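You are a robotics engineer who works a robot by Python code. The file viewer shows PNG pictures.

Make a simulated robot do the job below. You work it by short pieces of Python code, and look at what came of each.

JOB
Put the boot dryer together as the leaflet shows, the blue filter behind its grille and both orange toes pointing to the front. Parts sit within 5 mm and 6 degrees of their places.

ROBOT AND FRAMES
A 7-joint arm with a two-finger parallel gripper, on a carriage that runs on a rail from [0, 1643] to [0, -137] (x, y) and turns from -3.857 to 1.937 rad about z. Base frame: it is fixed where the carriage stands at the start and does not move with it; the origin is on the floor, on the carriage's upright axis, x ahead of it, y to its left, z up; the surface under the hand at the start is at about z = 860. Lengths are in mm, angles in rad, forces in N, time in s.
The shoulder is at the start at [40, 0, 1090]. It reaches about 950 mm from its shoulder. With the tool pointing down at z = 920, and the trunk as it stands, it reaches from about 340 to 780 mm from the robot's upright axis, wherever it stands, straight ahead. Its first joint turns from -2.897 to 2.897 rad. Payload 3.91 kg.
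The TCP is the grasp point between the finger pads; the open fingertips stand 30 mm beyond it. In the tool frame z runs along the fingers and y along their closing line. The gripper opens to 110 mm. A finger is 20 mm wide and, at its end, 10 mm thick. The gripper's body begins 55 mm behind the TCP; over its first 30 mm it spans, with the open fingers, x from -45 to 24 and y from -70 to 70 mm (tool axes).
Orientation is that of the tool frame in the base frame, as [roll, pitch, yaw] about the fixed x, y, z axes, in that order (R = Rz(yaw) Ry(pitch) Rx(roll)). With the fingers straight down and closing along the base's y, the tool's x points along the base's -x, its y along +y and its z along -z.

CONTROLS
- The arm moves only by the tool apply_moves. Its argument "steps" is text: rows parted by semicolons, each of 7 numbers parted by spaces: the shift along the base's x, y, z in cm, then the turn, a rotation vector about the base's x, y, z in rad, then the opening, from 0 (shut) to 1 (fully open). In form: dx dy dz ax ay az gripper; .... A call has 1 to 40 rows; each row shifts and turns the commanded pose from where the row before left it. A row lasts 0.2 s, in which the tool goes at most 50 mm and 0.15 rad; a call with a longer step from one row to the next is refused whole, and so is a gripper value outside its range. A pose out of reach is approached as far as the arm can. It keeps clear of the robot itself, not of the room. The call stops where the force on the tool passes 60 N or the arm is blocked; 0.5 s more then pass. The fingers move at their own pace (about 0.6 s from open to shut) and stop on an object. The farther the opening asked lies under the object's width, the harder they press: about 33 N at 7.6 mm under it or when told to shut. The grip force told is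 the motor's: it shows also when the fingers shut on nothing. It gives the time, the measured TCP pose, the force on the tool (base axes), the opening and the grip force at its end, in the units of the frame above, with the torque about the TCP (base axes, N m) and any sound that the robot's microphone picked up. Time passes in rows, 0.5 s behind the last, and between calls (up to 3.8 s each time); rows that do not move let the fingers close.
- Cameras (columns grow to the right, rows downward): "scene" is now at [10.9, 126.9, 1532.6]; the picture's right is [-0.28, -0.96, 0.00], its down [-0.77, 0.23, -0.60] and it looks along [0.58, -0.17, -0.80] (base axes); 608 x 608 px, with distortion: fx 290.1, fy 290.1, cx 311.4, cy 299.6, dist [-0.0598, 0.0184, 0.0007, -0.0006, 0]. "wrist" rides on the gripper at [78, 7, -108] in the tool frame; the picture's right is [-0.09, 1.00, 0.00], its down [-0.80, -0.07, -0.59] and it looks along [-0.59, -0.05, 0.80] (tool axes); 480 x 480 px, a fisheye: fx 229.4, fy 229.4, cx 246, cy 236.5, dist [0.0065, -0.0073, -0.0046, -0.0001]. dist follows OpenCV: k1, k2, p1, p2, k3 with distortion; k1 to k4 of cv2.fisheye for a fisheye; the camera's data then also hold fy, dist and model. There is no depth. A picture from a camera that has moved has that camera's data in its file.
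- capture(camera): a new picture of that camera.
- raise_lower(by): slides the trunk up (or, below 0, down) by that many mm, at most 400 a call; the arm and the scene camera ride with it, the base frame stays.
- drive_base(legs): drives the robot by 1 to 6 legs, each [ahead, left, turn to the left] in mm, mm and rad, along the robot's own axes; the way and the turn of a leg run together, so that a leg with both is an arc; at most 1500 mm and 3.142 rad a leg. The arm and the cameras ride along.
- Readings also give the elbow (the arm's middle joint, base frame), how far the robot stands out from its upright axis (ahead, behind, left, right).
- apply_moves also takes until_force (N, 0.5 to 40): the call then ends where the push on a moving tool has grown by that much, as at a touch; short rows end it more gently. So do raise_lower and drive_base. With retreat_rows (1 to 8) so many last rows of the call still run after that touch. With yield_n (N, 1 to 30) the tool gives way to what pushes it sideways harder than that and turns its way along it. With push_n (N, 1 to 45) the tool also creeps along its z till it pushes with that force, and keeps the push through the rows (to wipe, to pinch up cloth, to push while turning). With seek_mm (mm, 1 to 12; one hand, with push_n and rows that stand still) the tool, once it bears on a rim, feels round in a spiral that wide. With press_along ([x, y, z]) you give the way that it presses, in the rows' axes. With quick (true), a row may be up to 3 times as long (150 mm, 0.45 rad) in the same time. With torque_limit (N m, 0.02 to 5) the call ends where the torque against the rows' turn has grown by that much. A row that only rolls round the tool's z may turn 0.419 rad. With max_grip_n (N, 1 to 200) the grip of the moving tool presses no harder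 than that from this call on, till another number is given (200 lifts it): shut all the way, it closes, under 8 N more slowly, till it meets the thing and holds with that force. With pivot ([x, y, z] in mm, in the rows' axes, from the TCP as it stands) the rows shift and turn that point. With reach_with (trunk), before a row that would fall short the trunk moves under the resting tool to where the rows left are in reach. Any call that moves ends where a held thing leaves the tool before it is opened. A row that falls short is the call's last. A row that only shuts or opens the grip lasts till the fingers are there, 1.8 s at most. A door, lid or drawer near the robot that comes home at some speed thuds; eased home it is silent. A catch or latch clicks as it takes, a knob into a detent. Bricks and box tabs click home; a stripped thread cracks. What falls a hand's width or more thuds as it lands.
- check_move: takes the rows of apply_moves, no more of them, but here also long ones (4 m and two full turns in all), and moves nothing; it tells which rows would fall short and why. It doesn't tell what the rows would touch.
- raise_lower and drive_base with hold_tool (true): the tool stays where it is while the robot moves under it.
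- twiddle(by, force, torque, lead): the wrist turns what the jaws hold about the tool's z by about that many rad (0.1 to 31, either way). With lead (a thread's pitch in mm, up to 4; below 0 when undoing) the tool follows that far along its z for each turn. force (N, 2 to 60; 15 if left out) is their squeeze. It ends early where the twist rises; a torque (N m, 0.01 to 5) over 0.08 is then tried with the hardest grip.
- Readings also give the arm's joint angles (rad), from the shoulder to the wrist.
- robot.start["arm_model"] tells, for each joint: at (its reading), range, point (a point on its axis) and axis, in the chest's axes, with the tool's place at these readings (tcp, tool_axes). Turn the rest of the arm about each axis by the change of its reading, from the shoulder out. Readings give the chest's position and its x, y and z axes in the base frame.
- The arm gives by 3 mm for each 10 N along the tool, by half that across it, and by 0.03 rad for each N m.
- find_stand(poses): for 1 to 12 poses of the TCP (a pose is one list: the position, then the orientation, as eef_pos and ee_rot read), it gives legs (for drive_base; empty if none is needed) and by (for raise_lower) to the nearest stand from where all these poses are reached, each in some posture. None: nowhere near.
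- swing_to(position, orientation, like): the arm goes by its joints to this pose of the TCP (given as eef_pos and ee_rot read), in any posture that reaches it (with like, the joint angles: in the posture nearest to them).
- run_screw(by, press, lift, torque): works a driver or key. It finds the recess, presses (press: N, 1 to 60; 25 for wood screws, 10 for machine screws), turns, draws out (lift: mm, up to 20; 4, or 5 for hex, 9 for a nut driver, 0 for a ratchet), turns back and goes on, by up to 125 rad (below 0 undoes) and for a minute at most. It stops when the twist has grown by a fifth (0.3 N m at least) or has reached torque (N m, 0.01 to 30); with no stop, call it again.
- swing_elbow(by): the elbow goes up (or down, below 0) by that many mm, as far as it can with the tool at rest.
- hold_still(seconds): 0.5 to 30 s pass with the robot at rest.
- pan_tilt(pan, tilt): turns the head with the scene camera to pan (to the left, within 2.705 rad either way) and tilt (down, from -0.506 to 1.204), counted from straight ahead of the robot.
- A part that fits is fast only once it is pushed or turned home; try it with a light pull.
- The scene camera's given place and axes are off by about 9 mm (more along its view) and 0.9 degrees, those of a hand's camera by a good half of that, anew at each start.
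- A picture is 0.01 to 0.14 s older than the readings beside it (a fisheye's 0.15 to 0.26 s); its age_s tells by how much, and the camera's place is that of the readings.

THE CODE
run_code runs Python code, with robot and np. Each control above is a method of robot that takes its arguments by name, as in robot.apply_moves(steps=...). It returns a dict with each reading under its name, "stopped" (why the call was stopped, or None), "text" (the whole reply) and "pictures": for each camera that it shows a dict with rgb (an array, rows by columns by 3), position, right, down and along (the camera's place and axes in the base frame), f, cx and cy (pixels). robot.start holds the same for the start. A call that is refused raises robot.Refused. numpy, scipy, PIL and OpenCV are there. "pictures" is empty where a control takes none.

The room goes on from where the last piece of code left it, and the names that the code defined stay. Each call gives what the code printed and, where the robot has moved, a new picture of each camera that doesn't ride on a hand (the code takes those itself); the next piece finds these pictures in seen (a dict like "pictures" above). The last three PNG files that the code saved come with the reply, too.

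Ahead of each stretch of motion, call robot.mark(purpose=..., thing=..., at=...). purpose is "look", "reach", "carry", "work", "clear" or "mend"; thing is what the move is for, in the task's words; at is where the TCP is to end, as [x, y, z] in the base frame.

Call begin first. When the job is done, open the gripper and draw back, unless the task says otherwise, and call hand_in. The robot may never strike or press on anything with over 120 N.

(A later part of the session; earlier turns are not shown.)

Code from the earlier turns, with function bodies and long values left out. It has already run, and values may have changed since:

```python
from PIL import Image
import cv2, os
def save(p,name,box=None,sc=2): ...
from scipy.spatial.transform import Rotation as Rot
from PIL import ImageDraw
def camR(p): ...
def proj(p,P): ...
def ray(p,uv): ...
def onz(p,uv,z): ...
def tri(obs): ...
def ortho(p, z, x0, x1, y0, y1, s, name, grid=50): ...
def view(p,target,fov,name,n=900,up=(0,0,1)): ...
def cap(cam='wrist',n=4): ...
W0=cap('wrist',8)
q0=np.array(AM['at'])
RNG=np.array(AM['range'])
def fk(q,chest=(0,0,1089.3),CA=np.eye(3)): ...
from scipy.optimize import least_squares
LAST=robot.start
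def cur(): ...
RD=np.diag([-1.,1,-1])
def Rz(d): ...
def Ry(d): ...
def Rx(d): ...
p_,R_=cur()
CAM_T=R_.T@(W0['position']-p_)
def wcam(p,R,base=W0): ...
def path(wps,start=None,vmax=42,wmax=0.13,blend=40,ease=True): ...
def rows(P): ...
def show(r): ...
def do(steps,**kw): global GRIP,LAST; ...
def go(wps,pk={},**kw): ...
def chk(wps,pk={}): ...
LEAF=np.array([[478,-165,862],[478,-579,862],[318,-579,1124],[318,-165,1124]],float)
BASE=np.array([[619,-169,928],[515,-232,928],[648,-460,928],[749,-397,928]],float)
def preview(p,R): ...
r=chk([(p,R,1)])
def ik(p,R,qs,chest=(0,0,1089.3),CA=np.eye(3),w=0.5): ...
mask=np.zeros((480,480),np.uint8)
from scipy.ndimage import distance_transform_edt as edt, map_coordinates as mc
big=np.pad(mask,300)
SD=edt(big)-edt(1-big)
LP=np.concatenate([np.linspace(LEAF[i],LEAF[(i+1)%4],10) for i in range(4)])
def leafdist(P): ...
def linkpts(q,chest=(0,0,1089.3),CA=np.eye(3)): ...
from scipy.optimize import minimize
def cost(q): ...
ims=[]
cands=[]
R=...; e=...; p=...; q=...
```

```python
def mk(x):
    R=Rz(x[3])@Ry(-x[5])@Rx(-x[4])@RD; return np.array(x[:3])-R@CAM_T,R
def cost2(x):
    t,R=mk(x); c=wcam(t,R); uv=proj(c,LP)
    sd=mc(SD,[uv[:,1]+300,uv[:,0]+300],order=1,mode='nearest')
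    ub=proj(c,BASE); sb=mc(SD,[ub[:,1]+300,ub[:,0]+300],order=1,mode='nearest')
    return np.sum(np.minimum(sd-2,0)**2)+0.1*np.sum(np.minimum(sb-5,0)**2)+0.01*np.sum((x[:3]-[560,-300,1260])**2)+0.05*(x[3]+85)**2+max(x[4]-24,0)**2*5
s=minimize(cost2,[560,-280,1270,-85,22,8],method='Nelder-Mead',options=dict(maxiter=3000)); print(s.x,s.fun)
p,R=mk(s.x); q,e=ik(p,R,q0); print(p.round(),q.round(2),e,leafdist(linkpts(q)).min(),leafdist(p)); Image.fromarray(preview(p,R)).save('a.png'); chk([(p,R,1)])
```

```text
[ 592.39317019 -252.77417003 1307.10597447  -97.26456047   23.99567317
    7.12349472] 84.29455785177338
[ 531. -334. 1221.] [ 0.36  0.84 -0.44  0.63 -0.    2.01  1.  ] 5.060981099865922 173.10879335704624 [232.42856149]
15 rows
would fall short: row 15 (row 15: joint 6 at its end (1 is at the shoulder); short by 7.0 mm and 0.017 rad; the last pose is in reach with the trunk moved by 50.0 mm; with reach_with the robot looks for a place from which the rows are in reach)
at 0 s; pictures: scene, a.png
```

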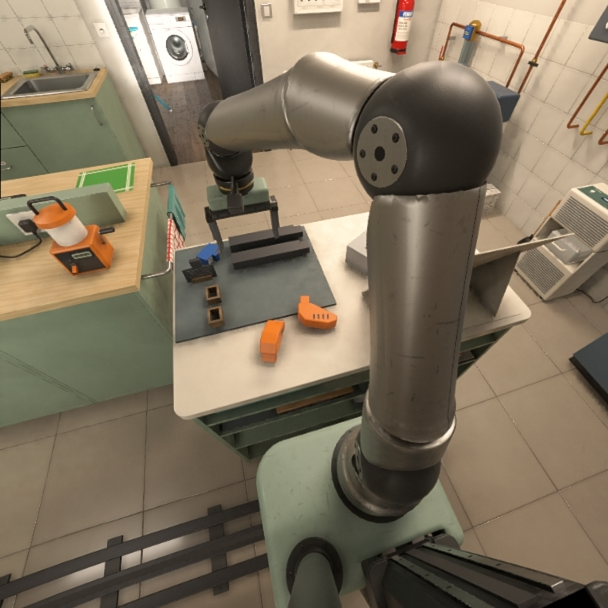

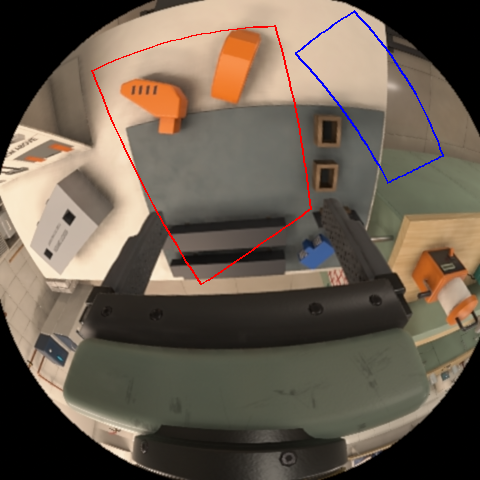

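```python
p,R=mk([580,-262,1275,-98,24,7]); r=chk([(p,R,1)])
def plane(p,o,a,b,s,name,m=10):
    la=np.linalg.norm(a); lb=np.linalg.norm(b)
    u,v=np.meshgrid(np.arange(-m,la+m,1/s),np.arange(-m,lb+m,1/s))
    uv=proj(p,o+u[...,None]*a/la+v[...,None]*b/lb).astype(np.float32)
    im=cv2.remap(p['rgb'],uv[...,0],uv[...,1],cv2.INTER_LANCZOS4); Image.fromarray(im).save(name); return im
if 'every row' in r['text']:
    robot.mark(purpose='look',thing='leaflet',at=[float(v) for v in p])
    go([(p,R,1)])
    W1=cap('wrist',8); S1=cap('scene',8)
    save(W1,'a.png',None,2.2)
    plane(W1,LEAF[2],LEAF[3]-LEAF[2],LEAF[1]-LEAF[2],2.8,'b.png')
```

```text
15 rows
every row is in reach
{'stopped': None, 'time_s': 3.5, 'eef_pos': [516.9, -343.4, 1188.9], 'ee_rot': [-2.725, 0.124, 1.433], 'ft_force': [-0.2, -0.8, 0.2], 'ft_torque': [0.01, 0.0, -0.01], 'gripper_width': 109.9, 'finger_force': 0.1, 'joint angles': [0.522, 0.78, -0.028, 0.782, -0.264, 1.915, 1.143], 'elbow': [293.3, -147.1, 1333.3], 'chest position': [-0.2, 0.1, 1089.1]}
  TEXT: ["joints allow a turn about the tool's z of: [2.094, -4.363]"]
at 4 s; pictures: scene, a.png, b.png
```

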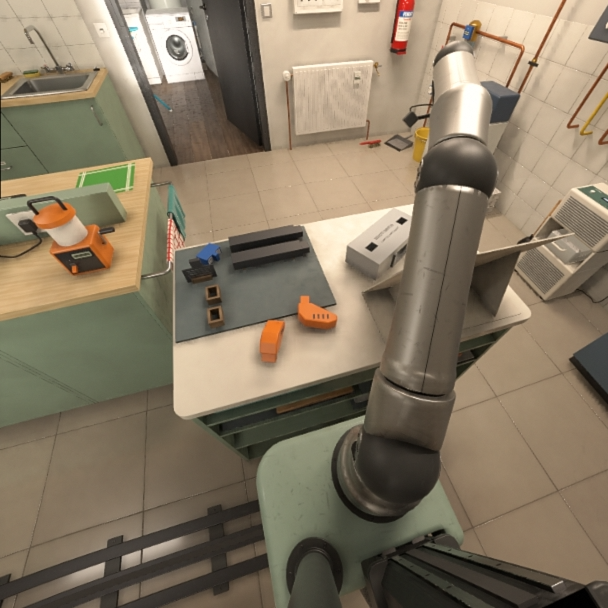

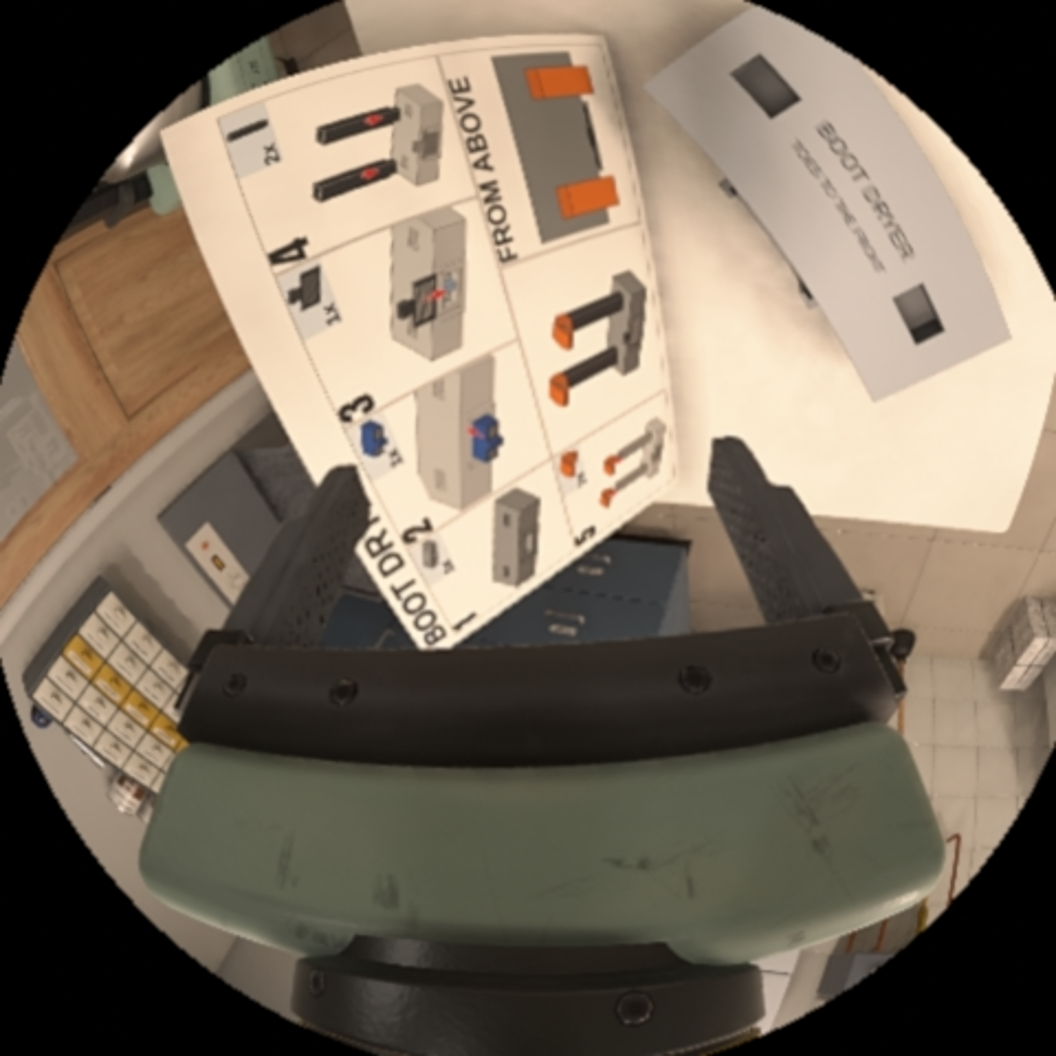

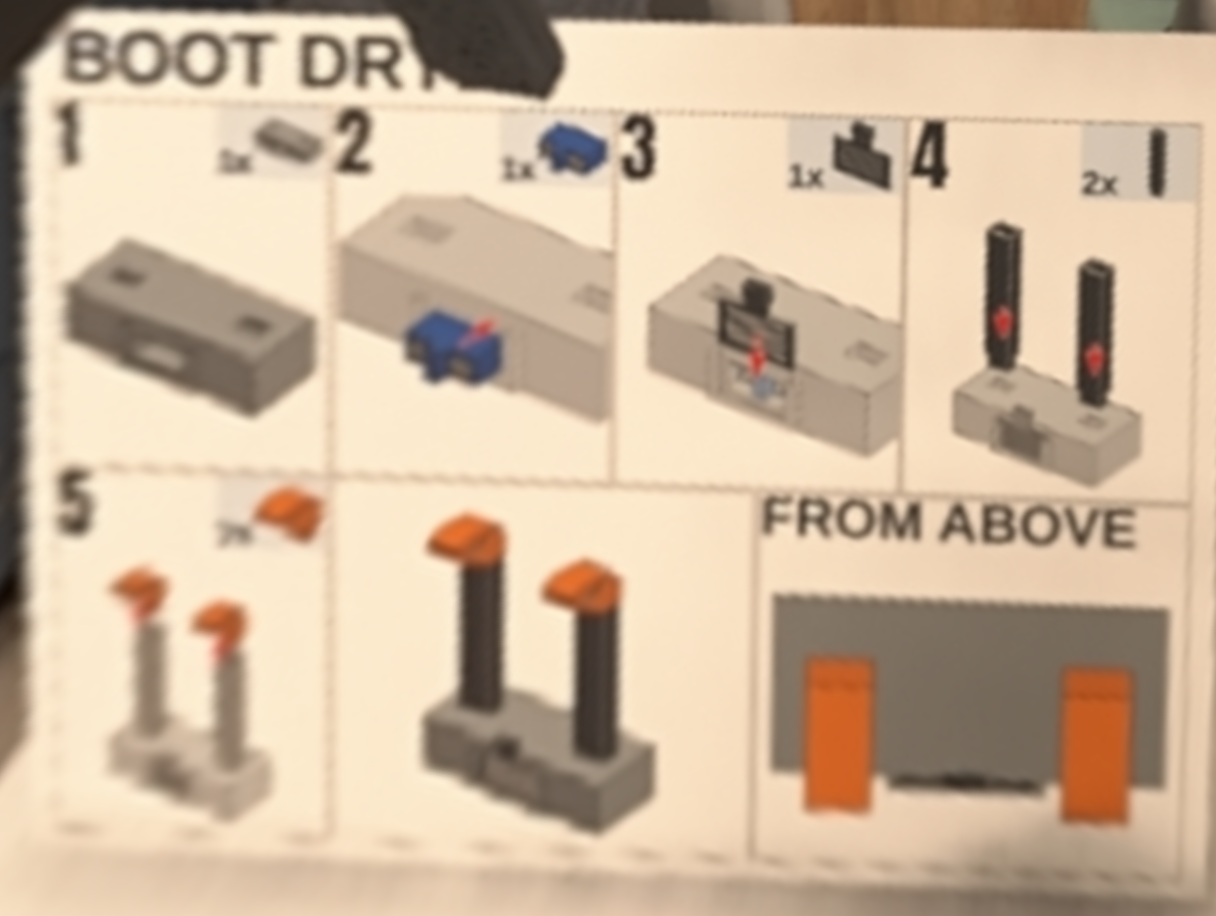

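```python
W1=cap('wrist',20); S1=cap('scene',12)
im=plane(W1,LEAF[2],LEAF[3]-LEAF[2],LEAF[1]-LEAF[2],4.6,'b.png')
Image.fromarray(im).crop((520,150,1990,830)).save('a.png')
ortho(W1,928,490,780,-490,-140,3.2,'b.png',grid=20)
save(S1,'c.png',(335,200,425,295),11)
```

```text
at 4 s; pictures: a.png, b.png, c.png
```

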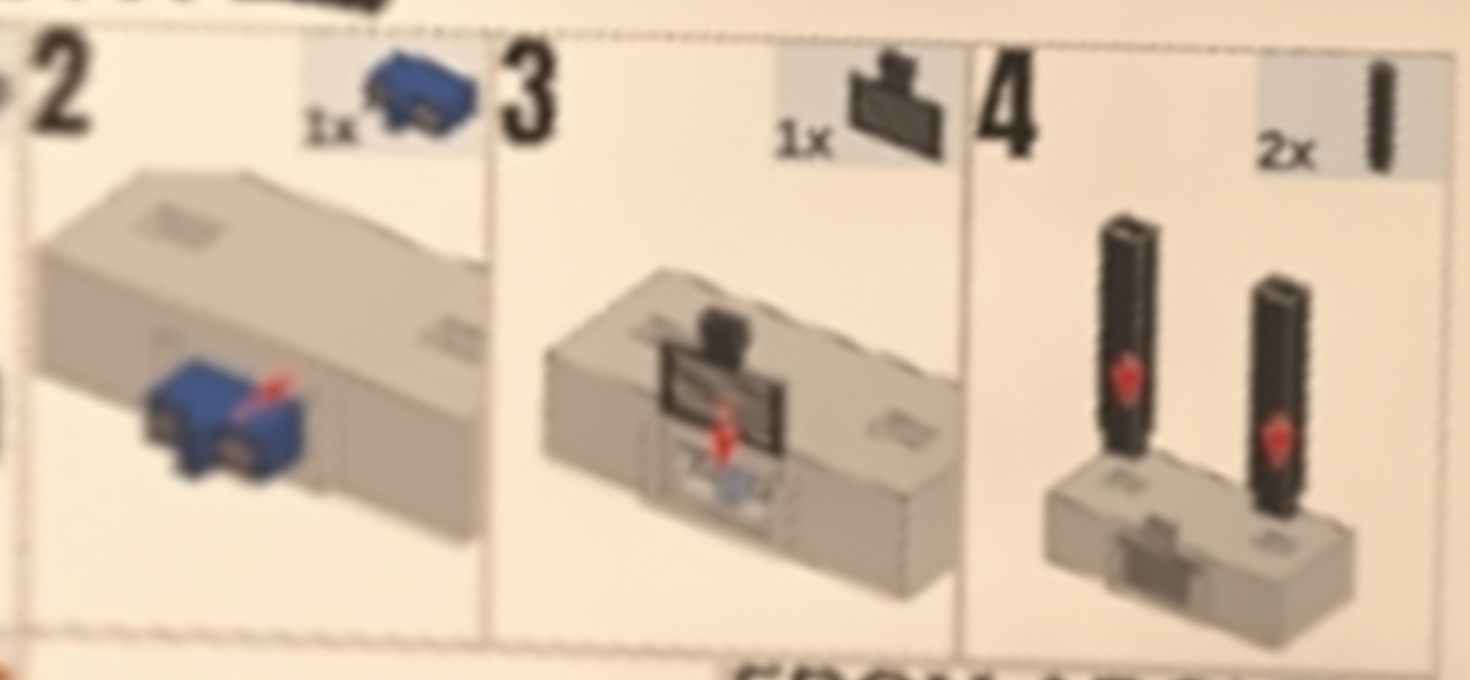

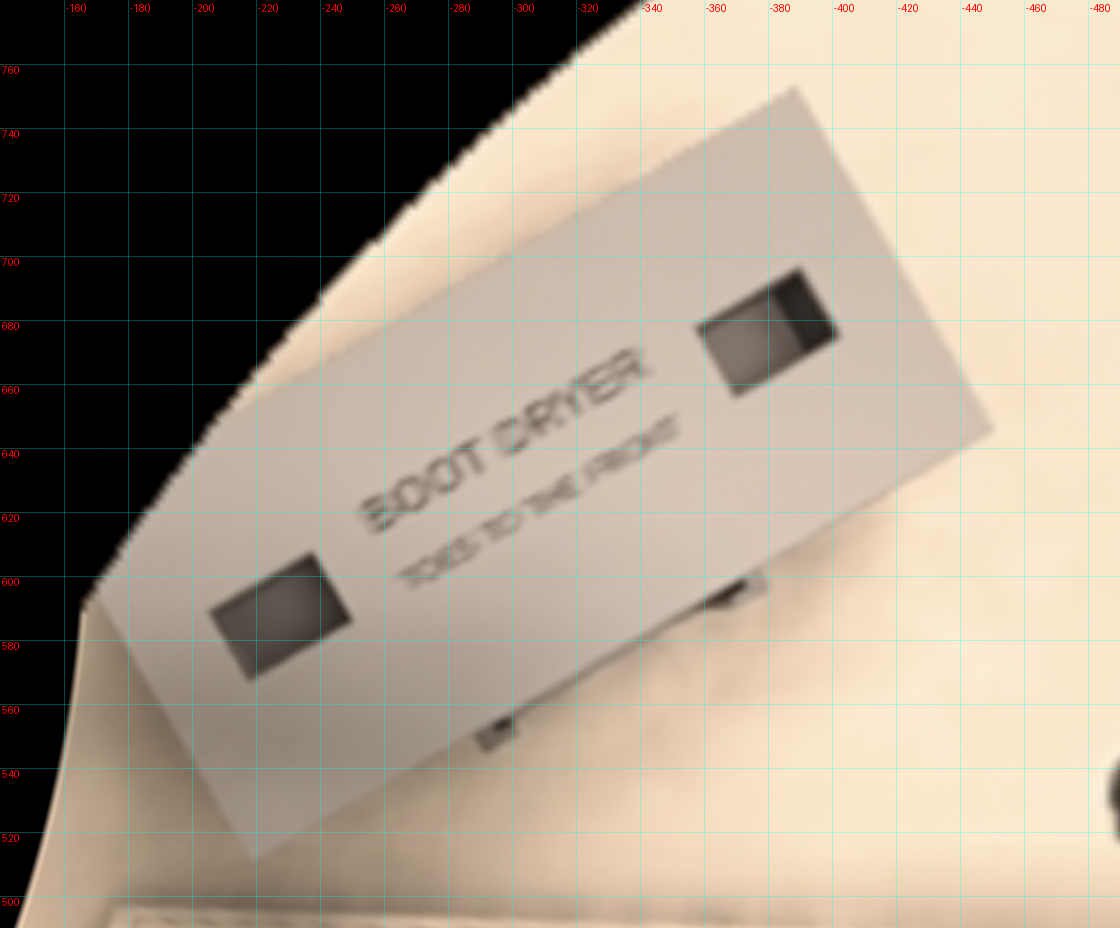

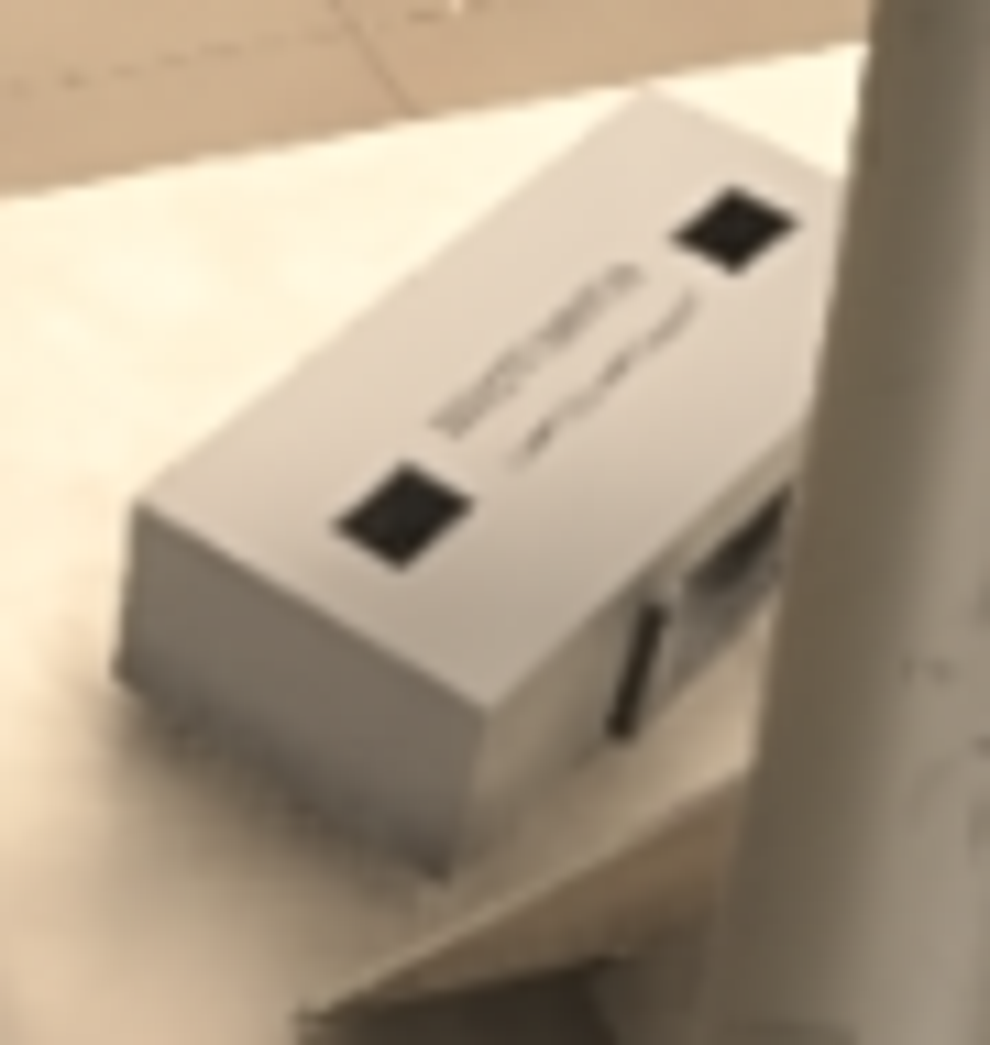

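```python
im=plane(W1,LEAF[2],LEAF[3]-LEAF[2],LEAF[1]-LEAF[2],4.6,'b.png')
Image.fromarray(im).crop((600,780,1990,1450)).save('a.png')
save(S1,'b.png',(175,215,320,290),10)
save(S1,'c.png',(250,288,345,370),12)
```

```text
at 4 s; pictures: a.png, b.png, c.png
```

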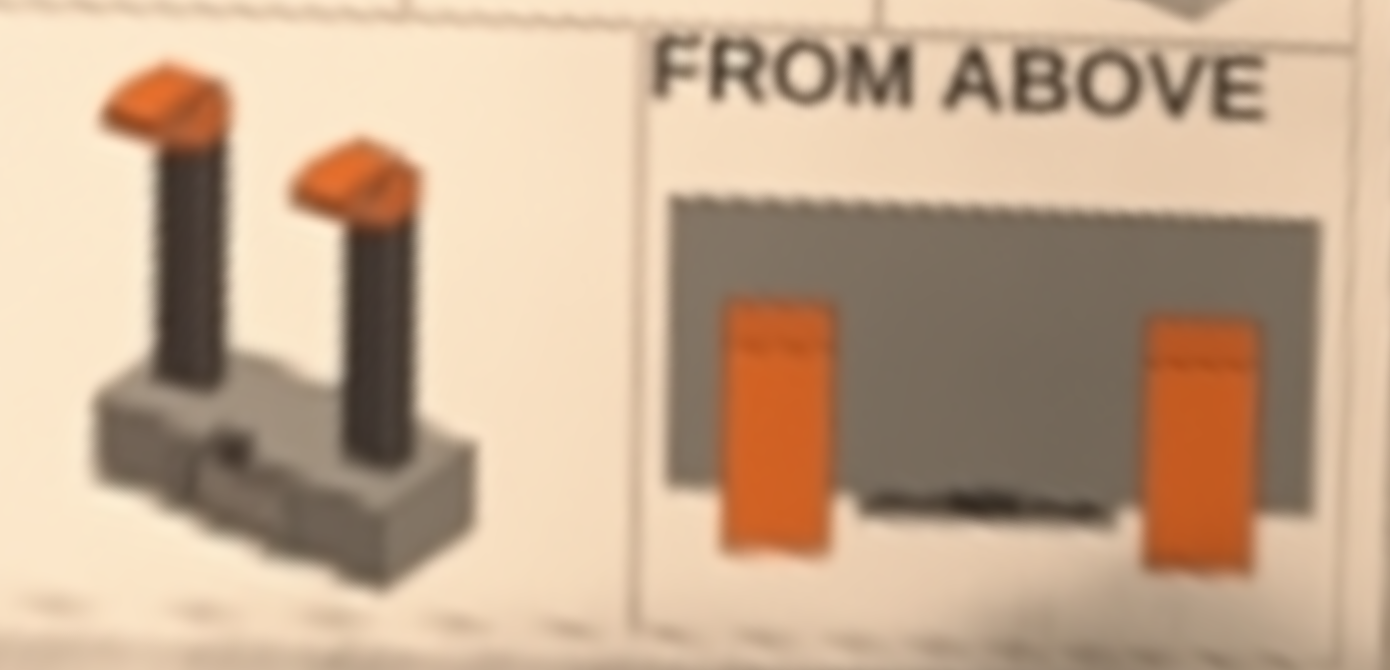

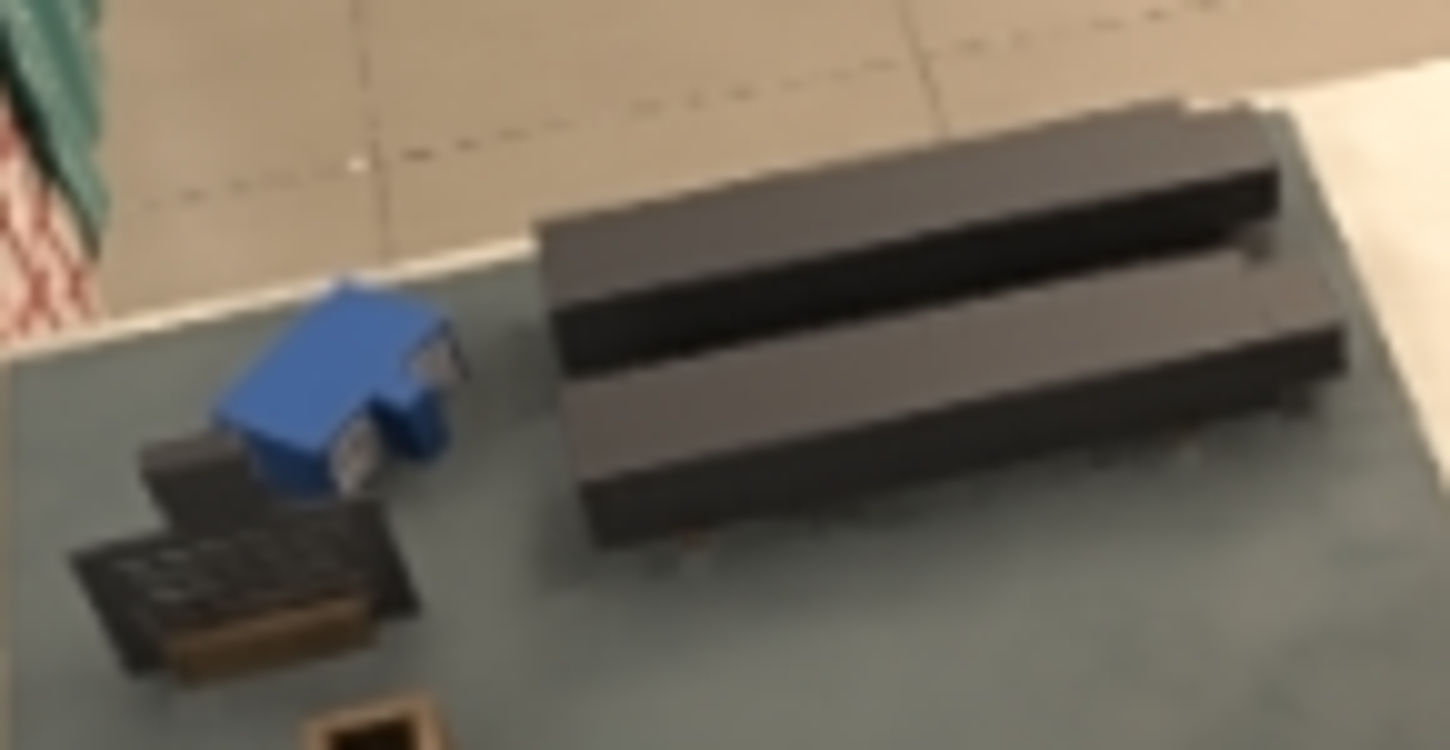

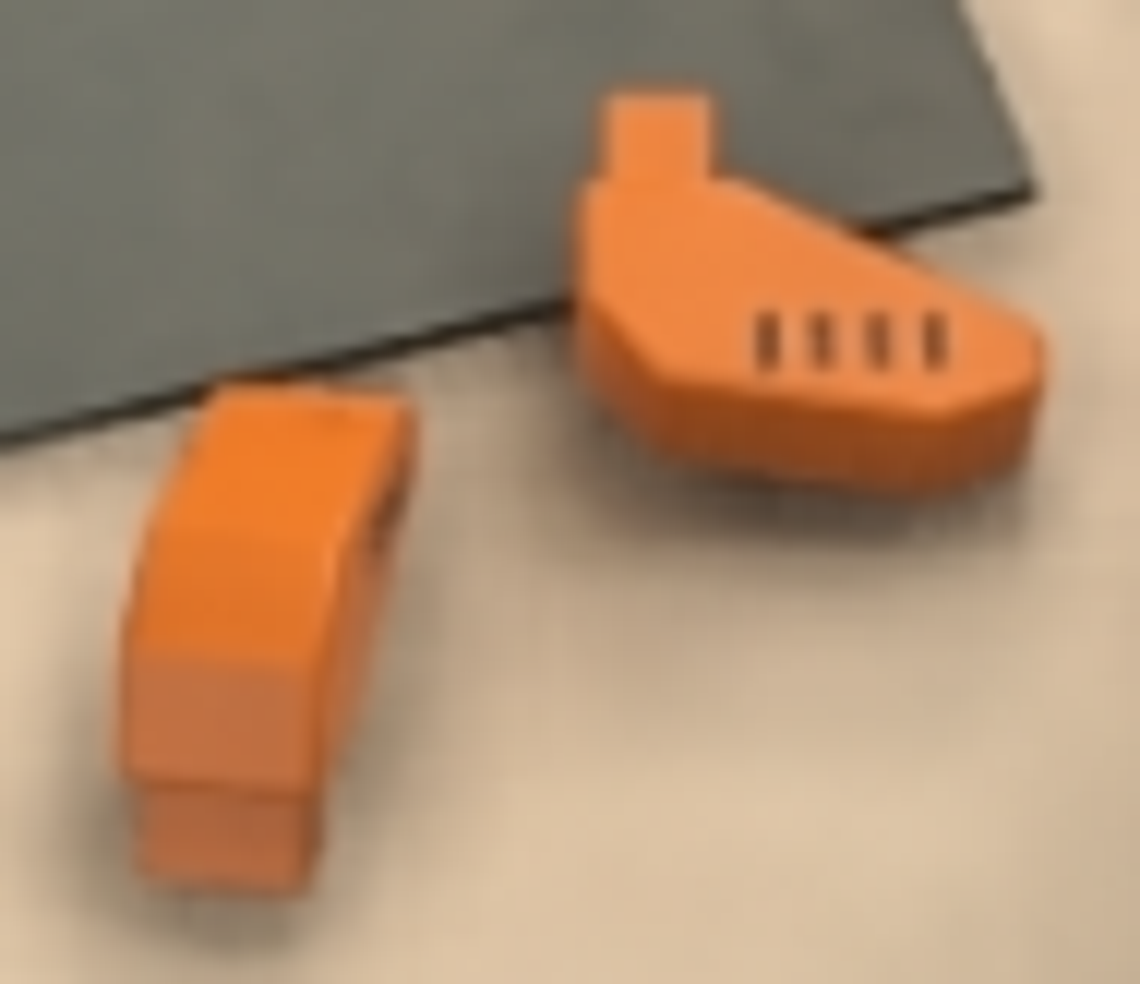

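```python
from scipy.ndimage import gaussian_filter
# ---- model fitting framework
PAR={}; SIG={}; PRI={}
def par(**kw):
    for k,(v,s) in kw.items(): PAR[k]=float(v); PRI[k]=float(v); SIG[k]=s
for c,(st,sr) in dict(w=(3.5,0.007),s=(7,0.012)).items():
    for i in range(3): par(**{f'{c}t{i}':(0,st),f'{c}r{i}':(0,sr)})
PICS={}
def addpic(n,p,objs,mask=None):
    PICS[n]=dict(p=p,objs=objs,mask=mask,img=gaussian_filter(p['rgb'].astype(float),(0.5,0.5,0)),tool=cur(),gw=LAST['gripper_width'])
    for i in range(3): par(**{f'{n}_t{i}':(0,0.4),f'{n}_r{i}':(0,0.0008)})
def corr(p,P=None,n=None):
    P=P or PAR; c='w' if p['model']=='fisheye' else 's'
    t=np.array([P[f'{c}t{i}']+(P[f'{n}_t{i}'] if n else 0) for i in range(3)]); r=np.array([P[f'{c}r{i}']+(P[f'{n}_r{i}'] if n else 0) for i in range(3)])
    M=camR(p); q=dict(p); q['position']=p['position']+M@t; M=M@Rot.from_rotvec(r).as_matrix()
    q.update(right=M[:,0],down=M[:,1],along=M[:,2]); return q
def CP(n,P=None): return corr(PICS[n]['p'],P,n)
def prism(poly,z0,z1):
    poly=np.array(poly,float); n=len(poly)
    V=np.r_[np.c_[poly,np.full(n,z0)],np.c_[poly,np.full(n,z1)]]
    E=[(i,(i+1)%n) for i in range(n)]+[(n+i,n+(i+1)%n) for i in range(n)]+[(i,n+i) for i in range(n)]
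    return V,E
def box(x0,x1,y0,y1,z0,z1): return prism([(x0,y0),(x1,y0),(x1,y1),(x0,y1)],z0,z1)
def loop(pts): 
    pts=np.array(pts,float); return [(pts[i],pts[(i+1)%len(pts)]) for i in range(len(pts))]
def rect(cx,cy,a,b,z): return loop([(cx-a/2,cy-b/2,z),(cx+a/2,cy-b/2,z),(cx+a/2,cy+b/2,z),(cx-a/2,cy+b/2,z)])
def build(solids,lines,R=np.eye(3),t=np.zeros(3),nobottom=False):
    E=[]
    for V,ee in solids:
        n=len(V)//2
        E+=[(V[i],V[j]) for k,(i,j) in enumerate(ee) if not(nobottom and k<n)]
    E=np.array(E+list(lines),float)
    return E@R.T+t,[V@R.T+t for V,_ in solids]
OBJ={}
from scipy.spatial import ConvexHull
def visible(C,X,solids):
    ok=np.ones(len(X),bool)
    for V in solids:
        H=ConvexHull(V).equations; D=C-X
        a=X@H[:,:3].T+H[:,3]+0.15; b=D@H[:,:3].T
        with np.errstate(divide='ignore',invalid='ignore'): t=-a/b
        lo=np.max(np.where(b<0,t,0),1); hi=np.min(np.where(b>0,t,1),1)
        ok&=~(np.maximum(lo,0)<np.minimum(hi,1))
    return ok
def samples(n,step=2.0):
    pc=PICS[n]; c=CP(n); G={o:OBJ[o](PAR,n) for o in pc['objs']}; sol=sum([g[1] for g in G.values()],[])
    out=[]
    for o,(E,_) in G.items():
        uv=proj(c,E); L=np.minimum(np.linalg.norm(uv[:,0]-uv[:,1],axis=1),600)
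        ei=[];ss=[]
        for i,l in enumerate(L):
            if l<4.5: continue
            m=min(int((l-3)/step)+1,40); s=(1.5+(np.arange(m)+.5)/m*(l-3))/l; ei+=[i]*m; ss+=list(s)
        if not ei: continue
        ei=np.array(ei); ss=np.array(ss); X=E[ei,0]+(E[ei,1]-E[ei,0])*ss[:,None]
        u=proj(c,X); d=proj(c,X+(E[ei,1]-E[ei,0])*1e-3)-u; d/=np.linalg.norm(d,axis=1,keepdims=True)+1e-12; nn=np.c_[-d[:,1],d[:,0]]
        H,W=pc['img'].shape[:2]; ok=visible(c['position'],X,sol)&(u[:,0]>3)&(u[:,1]>3)&(u[:,0]<W-4)&(u[:,1]<H-4)
        if pc['mask'] is not None: ok&=pc['mask'][np.clip(u[:,1].round().astype(int),0,H-1),np.clip(u[:,0].round().astype(int),0,W-1)]>0
        out.append((o,ei[ok],ss[ok],u[ok],nn[ok]))
    return out
def measure(n,rng,thr=4):
    pc=PICS[n]; M=[]
    for o,ei,ss,u,nn in samples(n):
        if len(ei)==0: continue
        k=np.arange(-rng-.5,rng+.51,0.125); Q=u[:,None]+nn[:,None]*k[None,:,None]
        I=np.stack([mc(pc['img'][...,ch],[Q[...,1],Q[...,0]],order=3,mode='nearest') for ch in range(3)],-1)
        g=np.linalg.norm(I[:,8:]-I[:,:-8],axis=-1); kk=k[4:-4]
        pk=np.zeros_like(g,bool); pk[:,1:-1]=(g[:,1:-1]>=g[:,2:])&(g[:,1:-1]>g[:,:-2])
        sc=np.where(pk&(g>thr),np.sqrt(g)*np.exp(-(kk/rng)**2),0); j=sc.argmax(1); ok=sc.max(1)>0
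        gg=g[np.arange(len(j)),j]; w=np.minimum(gg/25,1)
        cnt=np.bincount(ei[ok],minlength=ei.max()+1); w=w/np.sqrt(np.maximum(cnt[ei]/4,1))
        M.append((o,ei[ok],ss[ok],(u+nn*kk[j][:,None])[ok],nn[ok],w[ok]))
    return M
EXTRA=[]
def fit(names,free,rngs=(3,2,1.5),verbose=True):
    keys=[k for k in PAR if SIG[k]>0 and (any(k.startswith(f) for f in free))]
    for rng in rngs:
        MM={n:measure(n,rng) for n in names}
        def res(x,rob=True):
            P=dict(PAR); P.update(zip(keys,x)); r=[]
            for n in names:
                c=CP(n,P)
                for o,ei,ss,u,nn,w in MM[n]:
                    E=OBJ[o](P,n)[0]; X=E[ei,0]+(E[ei,1]-E[ei,0])*ss[:,None]
                    e=np.sum((proj(c,X)-u)*nn,1)
                    if rob:
                        s=rng/4; e=np.sign(e)*s*np.sqrt(np.log1p((e/s)**2))*w/0.35
                    r.append(e)
            if rob:
                r.append([(P[k]-PRI[k])/SIG[k] for k in keys])
                for f in EXTRA: r.append(np.atleast_1d(f(P)))
            return np.concatenate(r)
        s=least_squares(res,[PAR[k] for k in keys],x_scale=[SIG[k] for k in keys],max_nfev=12)
        PAR.update(zip(keys,map(float,s.x)))
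    sd=np.sqrt(np.diag(np.linalg.inv(s.jac.T@s.jac))); e=res(s.x,False)
    if verbose:
        print('n',len(e),'median |e| px %.2f'%np.median(abs(e)))
        print(', '.join('%s=%.4g(%.2g)'%(k,PAR[k],d) for k,d in zip(keys,sd) if not any(k.startswith(n+'_') for n in PICS)))
def overlay(n,name,bx=None,sc=4,objs=None):
    SS=samples(n,step=1.5)
    if bx is None:
        U=np.concatenate([s[3] for s in SS if objs is None or s[0] in objs]); bx=(int(U[:,0].min()-15),int(U[:,1].min()-15),int(U[:,0].max()+15),int(U[:,1].max()+15)); sc=min(1300/(bx[2]-bx[0]),1000/(bx[3]-bx[1]),12)
    im=Image.fromarray(PICS[n]['p']['rgb']).crop(bx); im=im.resize((int(im.width*sc),int(im.height*sc)),Image.BICUBIC); d=ImageDraw.Draw(im)
    for o,ei,ss,u,nn in SS:
        for x,y in (u+.5-bx[:2])*sc: d.ellipse([x-1.2,y-1.2,x+1.2,y+1.2],fill=(0,255,0))
    im.save(name)
par(tab_z=(857,4),mat_h=(3,1.5),mat_x0=(463,20),mat_x1=(818,30),mat_y0=(-82,20),mat_y1=(377,20),mat_a=(0,1))
OBJ['mat']=lambda P,n: build([],loop([(P['mat_x0'],P['mat_y0'],0),(P['mat_x1'],P['mat_y0'],0),(P['mat_x1'],P['mat_y1'],0),(P['mat_x0'],P['mat_y1'],0)]),Rz(P['mat_a']),np.array([0,0,P['tab_z']+P['mat_h']]))
par(b_x=(632,20),b_y=(-304,20),b_a=(30.5,5),b_L=(266,10),b_D=(121,10),b_H=(70,8),b_s=(87.5,5),b_sw=(38,4),b_sd=(24,4))
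def o_base(P,n):
    L,D,H=P['b_L']/2,P['b_D']/2,P['b_H']
    return build([box(-D,D,-L,L,0,H)],rect(0,P['b_s'],P['b_sd'],P['b_sw'],H)+rect(0,-P['b_s'],P['b_sd'],P['b_sw'],H),Rz(P['b_a']),np.array([P['b_x'],P['b_y'],P['tab_z']]),True)
OBJ['base']=o_base
par(h_x1=(504,10),h_x2=(586,10),h_y=(262,10),h_H=(28,6),h_a=(52,5),h_b=(39,5),h_ia=(38,4),h_ib=(24,4))
def o_hold(i):
    return lambda P,n: build([box(-P['h_a']/2,P['h_a']/2,-P['h_b']/2,P['h_b']/2,0,P['h_H'])],rect(0,0,P['h_ia'],P['h_ib'],P['h_H']),Rz(P['mat_a']),np.array([P[f'h_x{i}'],P['h_y'],P['tab_z']+P['mat_h']]),True)
OBJ['h1']=o_hold(1); OBJ['h2']=o_hold(2)
m0=cv2.erode(mask,np.ones((7,7),np.uint8))
ms=np.ones((608,608),np.uint8); cv2.fillPoly(ms,[np.array([[412,150],[608,150],[608,608],[360,608],[360,288],[402,262]])],0)
addpic('W1',W1,['base'],m0); addpic('W0',W0,['base','mat','h1','h2'],m0); PICS['W0']['tool']=(p_,R_); addpic('S1',S1,['base','mat','h1','h2'],ms)
print(onz(S1,(175+128.8-.5,215+10.8-.5),860))
overlay('W0','a.png'); overlay('S1','b.png'); overlay('W1','c.png')
```

```text
[824.9186007  -82.37726336 860.        ]
at 4 s; pictures: a.png, b.png, c.png
```

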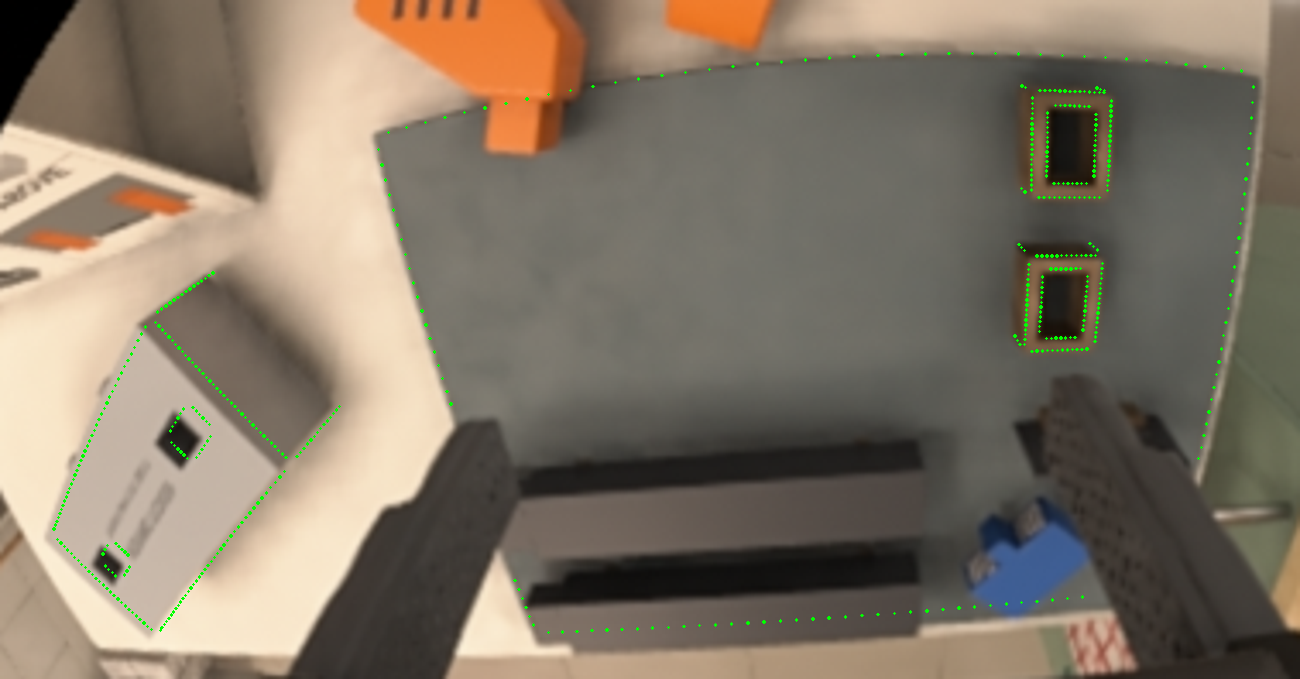

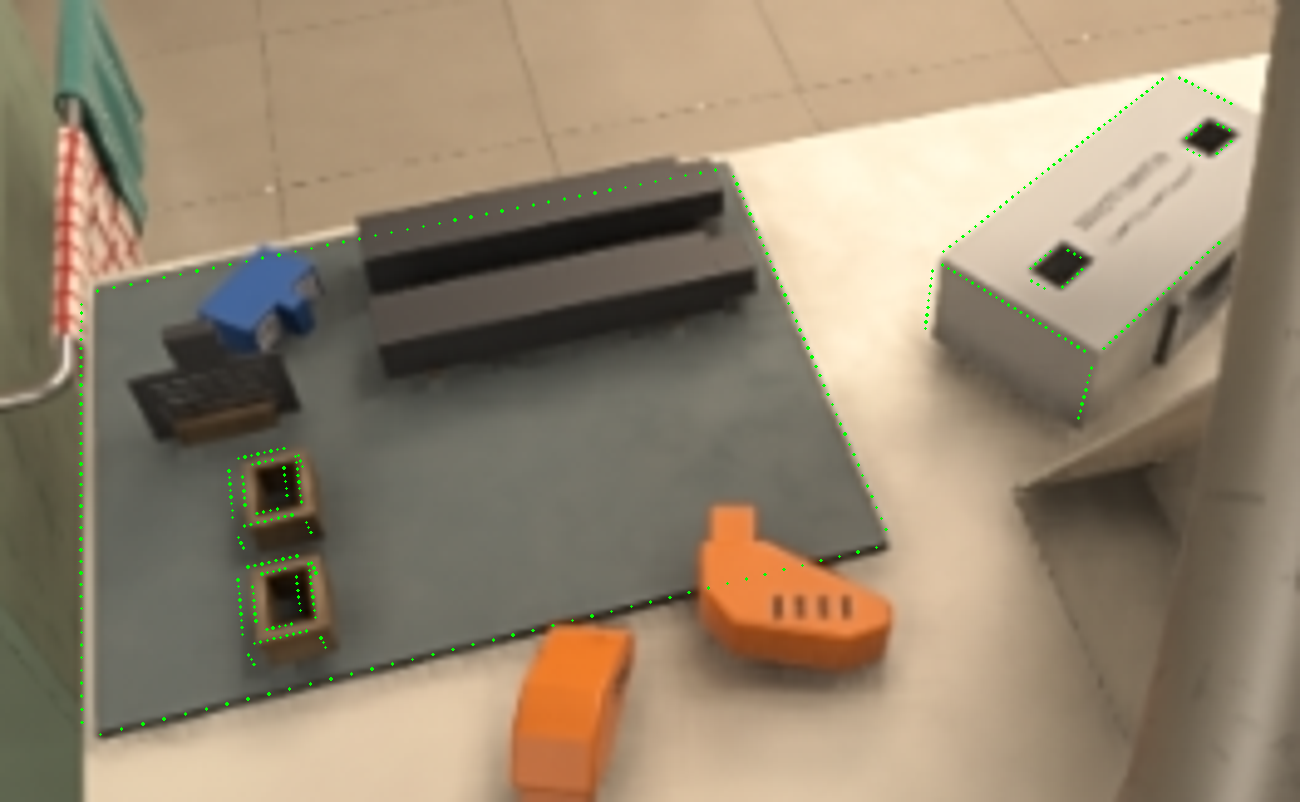

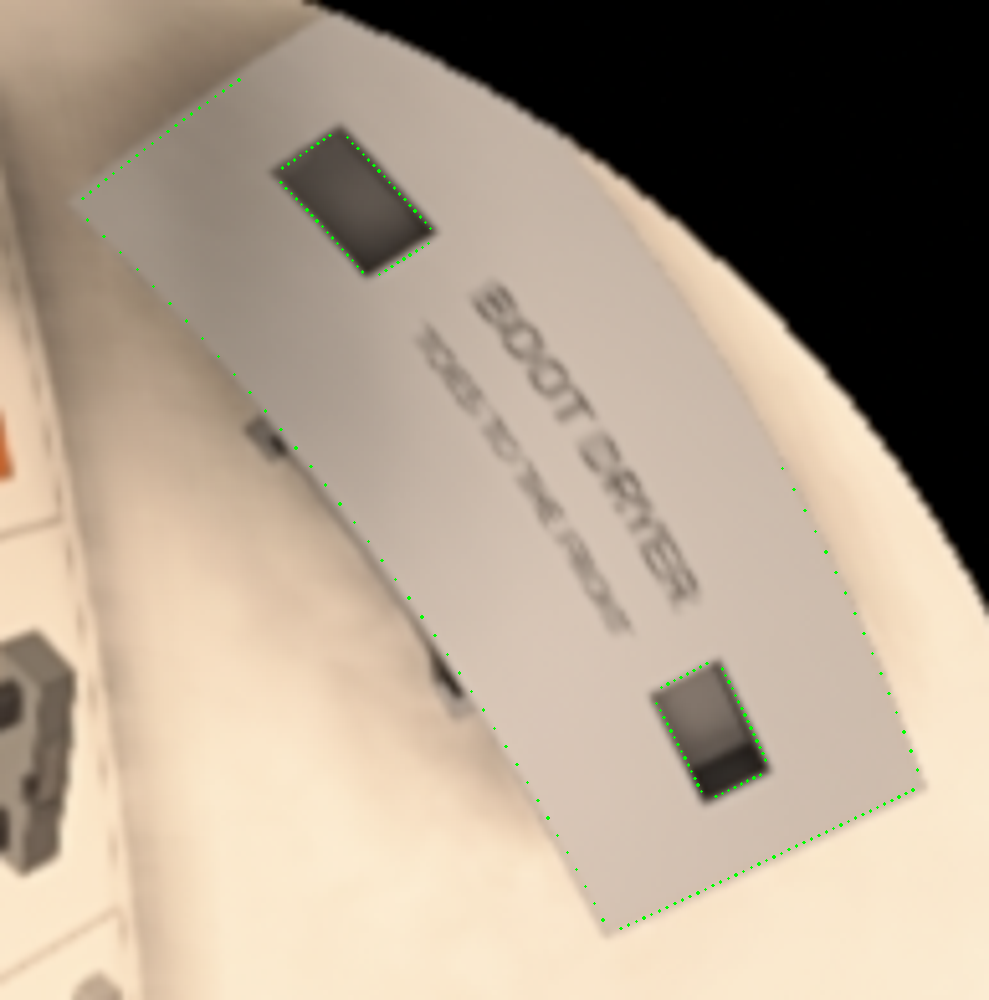

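```python
def bbox(n,objs=None):
    SS=samples(n,step=1.5); U=np.concatenate([s[3] for s in SS if objs is None or s[0] in objs]); bx=(int(U[:,0].min()-15),int(U[:,1].min()-15),int(U[:,0].max()+15),int(U[:,1].max()+15)); sc=min(1300/(bx[2]-bx[0]),1000/(bx[3]-bx[1]),12)
    return lambda x,y: np.array([x,y])/sc+bx[:2]-.5
fW0,fS1,fW1=bbox('W0'),bbox('S1'),bbox('W1')
def bp(P,x,y,z): return Rz(P['b_a'])@np.array([x,y,z])+[P['b_x'],P['b_y'],P['tab_z']]
def mp(P,x,y,z=0): return Rz(P['mat_a'])@np.array([x,y,z])+[0,0,P['tab_z']+P['mat_h']]
PO=[(lambda P:bp(P,0,P['b_s'],P['b_H']),dict(W0=fW0(179,440),S1=fS1(1062,266),W1=fW1(354,201))),
(lambda P:bp(P,0,-P['b_s'],P['b_H']),dict(W0=fW0(109,565),S1=fS1(1210,136),W1=fW1(711,731))),
(lambda P:bp(P,P['b_D']/2,P['b_L']/2,P['b_H']),dict(W0=fW0(283,470),S1=fS1(942,259))),
(lambda P:bp(P,-P['b_D']/2,P['b_L']/2,P['b_H']),dict(W0=fW0(140,324),S1=fS1(1098,355),W1=fW1(68,201))),
(lambda P:bp(P,P['b_D']/2,-P['b_L']/2,P['b_H']),dict(W0=fW0(151,639),S1=fS1(1172,72),W1=fW1(927,787))),
(lambda P:mp(P,P['mat_x0'],P['mat_y0']),dict(W0=fW0(375,134),S1=fS1(888,544))),
(lambda P:mp(P,P['mat_x0'],P['mat_y1']),dict(W0=fW0(1259,77),S1=fS1(98,733))),
(lambda P:mp(P,P['mat_x1'],P['mat_y1']),dict(S1=fS1(93,286))),
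(lambda P:mp(P,P['h_x1'],P['h_y'],P['h_H']),dict(W0=fW0(1072,145),S1=fS1(290,596))),
(lambda P:mp(P,P['h_x2'],P['h_y'],P['h_H']),dict(W0=fW0(1064,303),S1=fS1(279,486)))]
keys=list(PAR)
def rs(x):
    P=dict(zip(keys,x)); r=[[(P[k]-PRI[k])/SIG[k] for k in keys]]
    for f,ob in PO:
        for n,uv in ob.items(): r.append((proj(CP(n,P),f(P))-uv)/0.4)
    return np.concatenate(r)
s=least_squares(rs,[PAR[k] for k in keys],x_scale=[SIG[k] for k in keys]); PAR.update(zip(keys,s.x)); print(np.round(s.fun[len(keys):]*.4,1))
fit(['W0','W1','S1'],[''],(2,1.5))
cS=CP('S1'); cW=CP('W0')
f=lambda x,y:(175+x/10-.5,215+y/10-.5)
for nm,uv,z in [('t1 near-left top',(582,487),895),('t1 far-left',(560,385),895),('t2 near-left',(553,310),895),('t2 far-left',(533,220),895),('t2 far right',(1182,97),895),('t1 spig',(1343,322),892),('filt',(213,413),888),('filt',(320,455),888),('filt',(450,320),888),('filt',(345,280),888),('gr top l',(70,553),915),('gr top r',(378,497),915),('gr bot r',(420,615),862),('gr bot l',(130,678),862),('tab',(140,445),945)]:
    print(nm,onz(cS,f(*uv),z).round(1))
```

```text
[ 0.3  0.1 -0.1  0.1  0.2 -0.1  0.   0.   0.1  0.5  0.3 -0.1 -0.4 -0.2
 -0.4 -0.3  0.1 -0.2  0.2 -0.3 -0.2  0.1 -0.1  0.1  0.1 -0.  -0.2  0.
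  0.1  0.1  0.1 -0.1 -0.1 -0.1 -0.2  0.1  0.2  0.   0.1 -0.   0.  -0.1
 -0.2  0.1 -0.1  0.2]
n 962 median |e| px 0.12
wt0=2.666(1.7), wr0=-0.004001(0.0024), wt1=-4.411(2.3), wr1=0.007794(0.002), wt2=1.84(1.8), wr2=-0.004313(0.0021), st0=-1.928(2.5), sr0=-0.0009285(0.0031), st1=-0.1611(3.1), sr1=-0.00582(0.0028), st2=-11.16(3.9), sr2=0.000283(0.0023), tab_z=861.6(3.1), mat_h=3.677(1.4), mat_x0=461.3(1.3), mat_x1=824.2(3.8), mat_y0=-73.3(1.8), mat_y1=380.1(3.8), mat_a=-0.005083(0.16), b_x=633.1(2.2), b_y=-301.1(1.6), b_a=30.86(0.14), b_L=262.8(1.6), b_D=120.8(0.85), b_H=69.33(2), b_s=86.04(0.53), b_sw=36.68(0.33), b_sd=24.41(0.29), h_x1=502.5(1.7), h_x2=583.4(2.2), h_y=265(2.7), h_H=25.05(1.3), h_a=50.86(0.52), h_b=38.38(0.4), h_ia=36.72(0.4), h_ib=24.72(0.34)
t1 near-left top [675.2 192.8 895. ]
t1 far-left [722.7 194.2 895. ]
t2 near-left [758.7 192.4 895. ]
t2 far-left [805.4 194.  895. ]
t2 far right [804.3 -30.9 895. ]
t1 spig [681.8 -54.1 892. ]
filt [750.6 304.7 888. ]
filt [721.  272.3 888. ]
filt [772.1 226.5 888. ]
filt [802.4 258.9 888. ]
gr top l [672.  341.6 915. ]
gr top r [668.2 250.7 915. ]
gr bot r [668.3 252.  862. ]
gr bot l [668.1 341.9 862. ]
tab [678.3 310.9 945. ]
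at 4 s; pictures: none, as the robot has not moved
```

```python
def matz(P): return P['tab_z']+P['mat_h']
par(t_x1=(694,10),t_x2=(776,10),t_y=(192,10),t_z=(20,5),t_W=(45,4),t_T=(32,4),t_L=(222,10),t_sw=(35.5,2),t_st=(23,2),t_sl=(24,4))
def tube_solids(P):  # tube frame: origin at the shoulder, z up along the tube, y = wide direction
    return [box(-P['t_T']/2,P['t_T']/2,-P['t_W']/2,P['t_W']/2,0,P['t_L']),box(-P['t_st']/2,P['t_st']/2,-P['t_sw']/2,P['t_sw']/2,-P['t_sl'],0)]
RT_LIE=np.array([[0,0,-1],[-1,0,0],[0,1,0]],float).T  # columns: tube x,y,z in the world
print(np.linalg.det(RT_LIE))
def o_tube(i): return lambda P,n: build(tube_solids(P),[],Rz(P['mat_a'])@RT_LIE,mp(P,P[f't_x{i}'],P['t_y']-P['t_L'],P['t_z']))
OBJ['t1']=o_tube(1); OBJ['t2']=o_tube(2)
par(f_x=(743,10),f_y=(249,10),f_a=(48,6),f_W=(68,5),f_D=(43,5),f_H=(26,5),f_tw=(15,4),f_tl=(18,5))
def filt_solids(P): # origin: bottom middle of the face with the tab; x toward its back
    return [box(0,P['f_D'],-P['f_W']/2,P['f_W']/2,0,P['f_H']),box(-P['f_tl'],0,-P['f_tw']/2,P['f_tw']/2,0,P['f_H'])]
OBJ['f']=lambda P,n: build(filt_solids(P),[],Rz(P['f_a']),np.array([P['f_x'],P['f_y'],matz(P)]))
par(g_x=(668,8),g_y=(296,8),g_z=(0.5,2),g_W=(90,5),g_H=(54,5),g_T=(4,1.5),g_tw=(30,4),g_tt=(12,3),g_th=(88,8),g_tb=(62,8))
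def grille_solids(P):
    return [box(-P['g_T']/2,P['g_T']/2,-P['g_W']/2,P['g_W']/2,0,P['g_H']),box(-P['g_tt']/2,P['g_tt']/2,-P['g_tw']/2,P['g_tw']/2,P['g_tb'],P['g_th'])]
OBJ['g']=lambda P,n: build(grille_solids(P),[],Rz(P['mat_a']),mp(P,P['g_x'],P['g_y'],P['g_z']))
for n in ('W0','S1'): PICS[n]['objs']=['base','mat','h1','h2','t1','t2','f','g']
fit(['W0','S1'],['t_','f_','g_'],(3,2,1.5))
overlay('W0','a.png',objs=['t1','t2','f','g']); overlay('S1','b.png',objs=['t1','t2','f','g'])
```

```text
1.0
n 1482 median |e| px 0.12
t_x1=690.6(0.93), t_x2=771.4(1.1), t_y=193.7(0.28), t_z=22.94(1.1), t_W=44.82(0.46), t_T=31.27(0.54), t_L=222.9(0.91), t_sw=34.69(0.59), t_st=22.82(0.6), t_sl=24.11(0.69), f_x=746(0.55), f_y=251.9(0.34), f_a=49.45(0.71), f_W=68.62(0.66), f_D=41.95(0.82), f_H=25.74(0.67), f_tw=14.21(0.66), f_tl=17.04(0.6), g_x=664.7(1), g_y=295.2(0.41), g_z=0.7099(1.4), g_W=90.75(0.58), g_H=55.33(1.1), g_T=1.372(0.74), g_tw=29.54(1), g_tt=2.662(1.3), g_th=90.92(1.1), g_tb=51.6(1.8)
at 4 s; pictures: a.png, b.png
```

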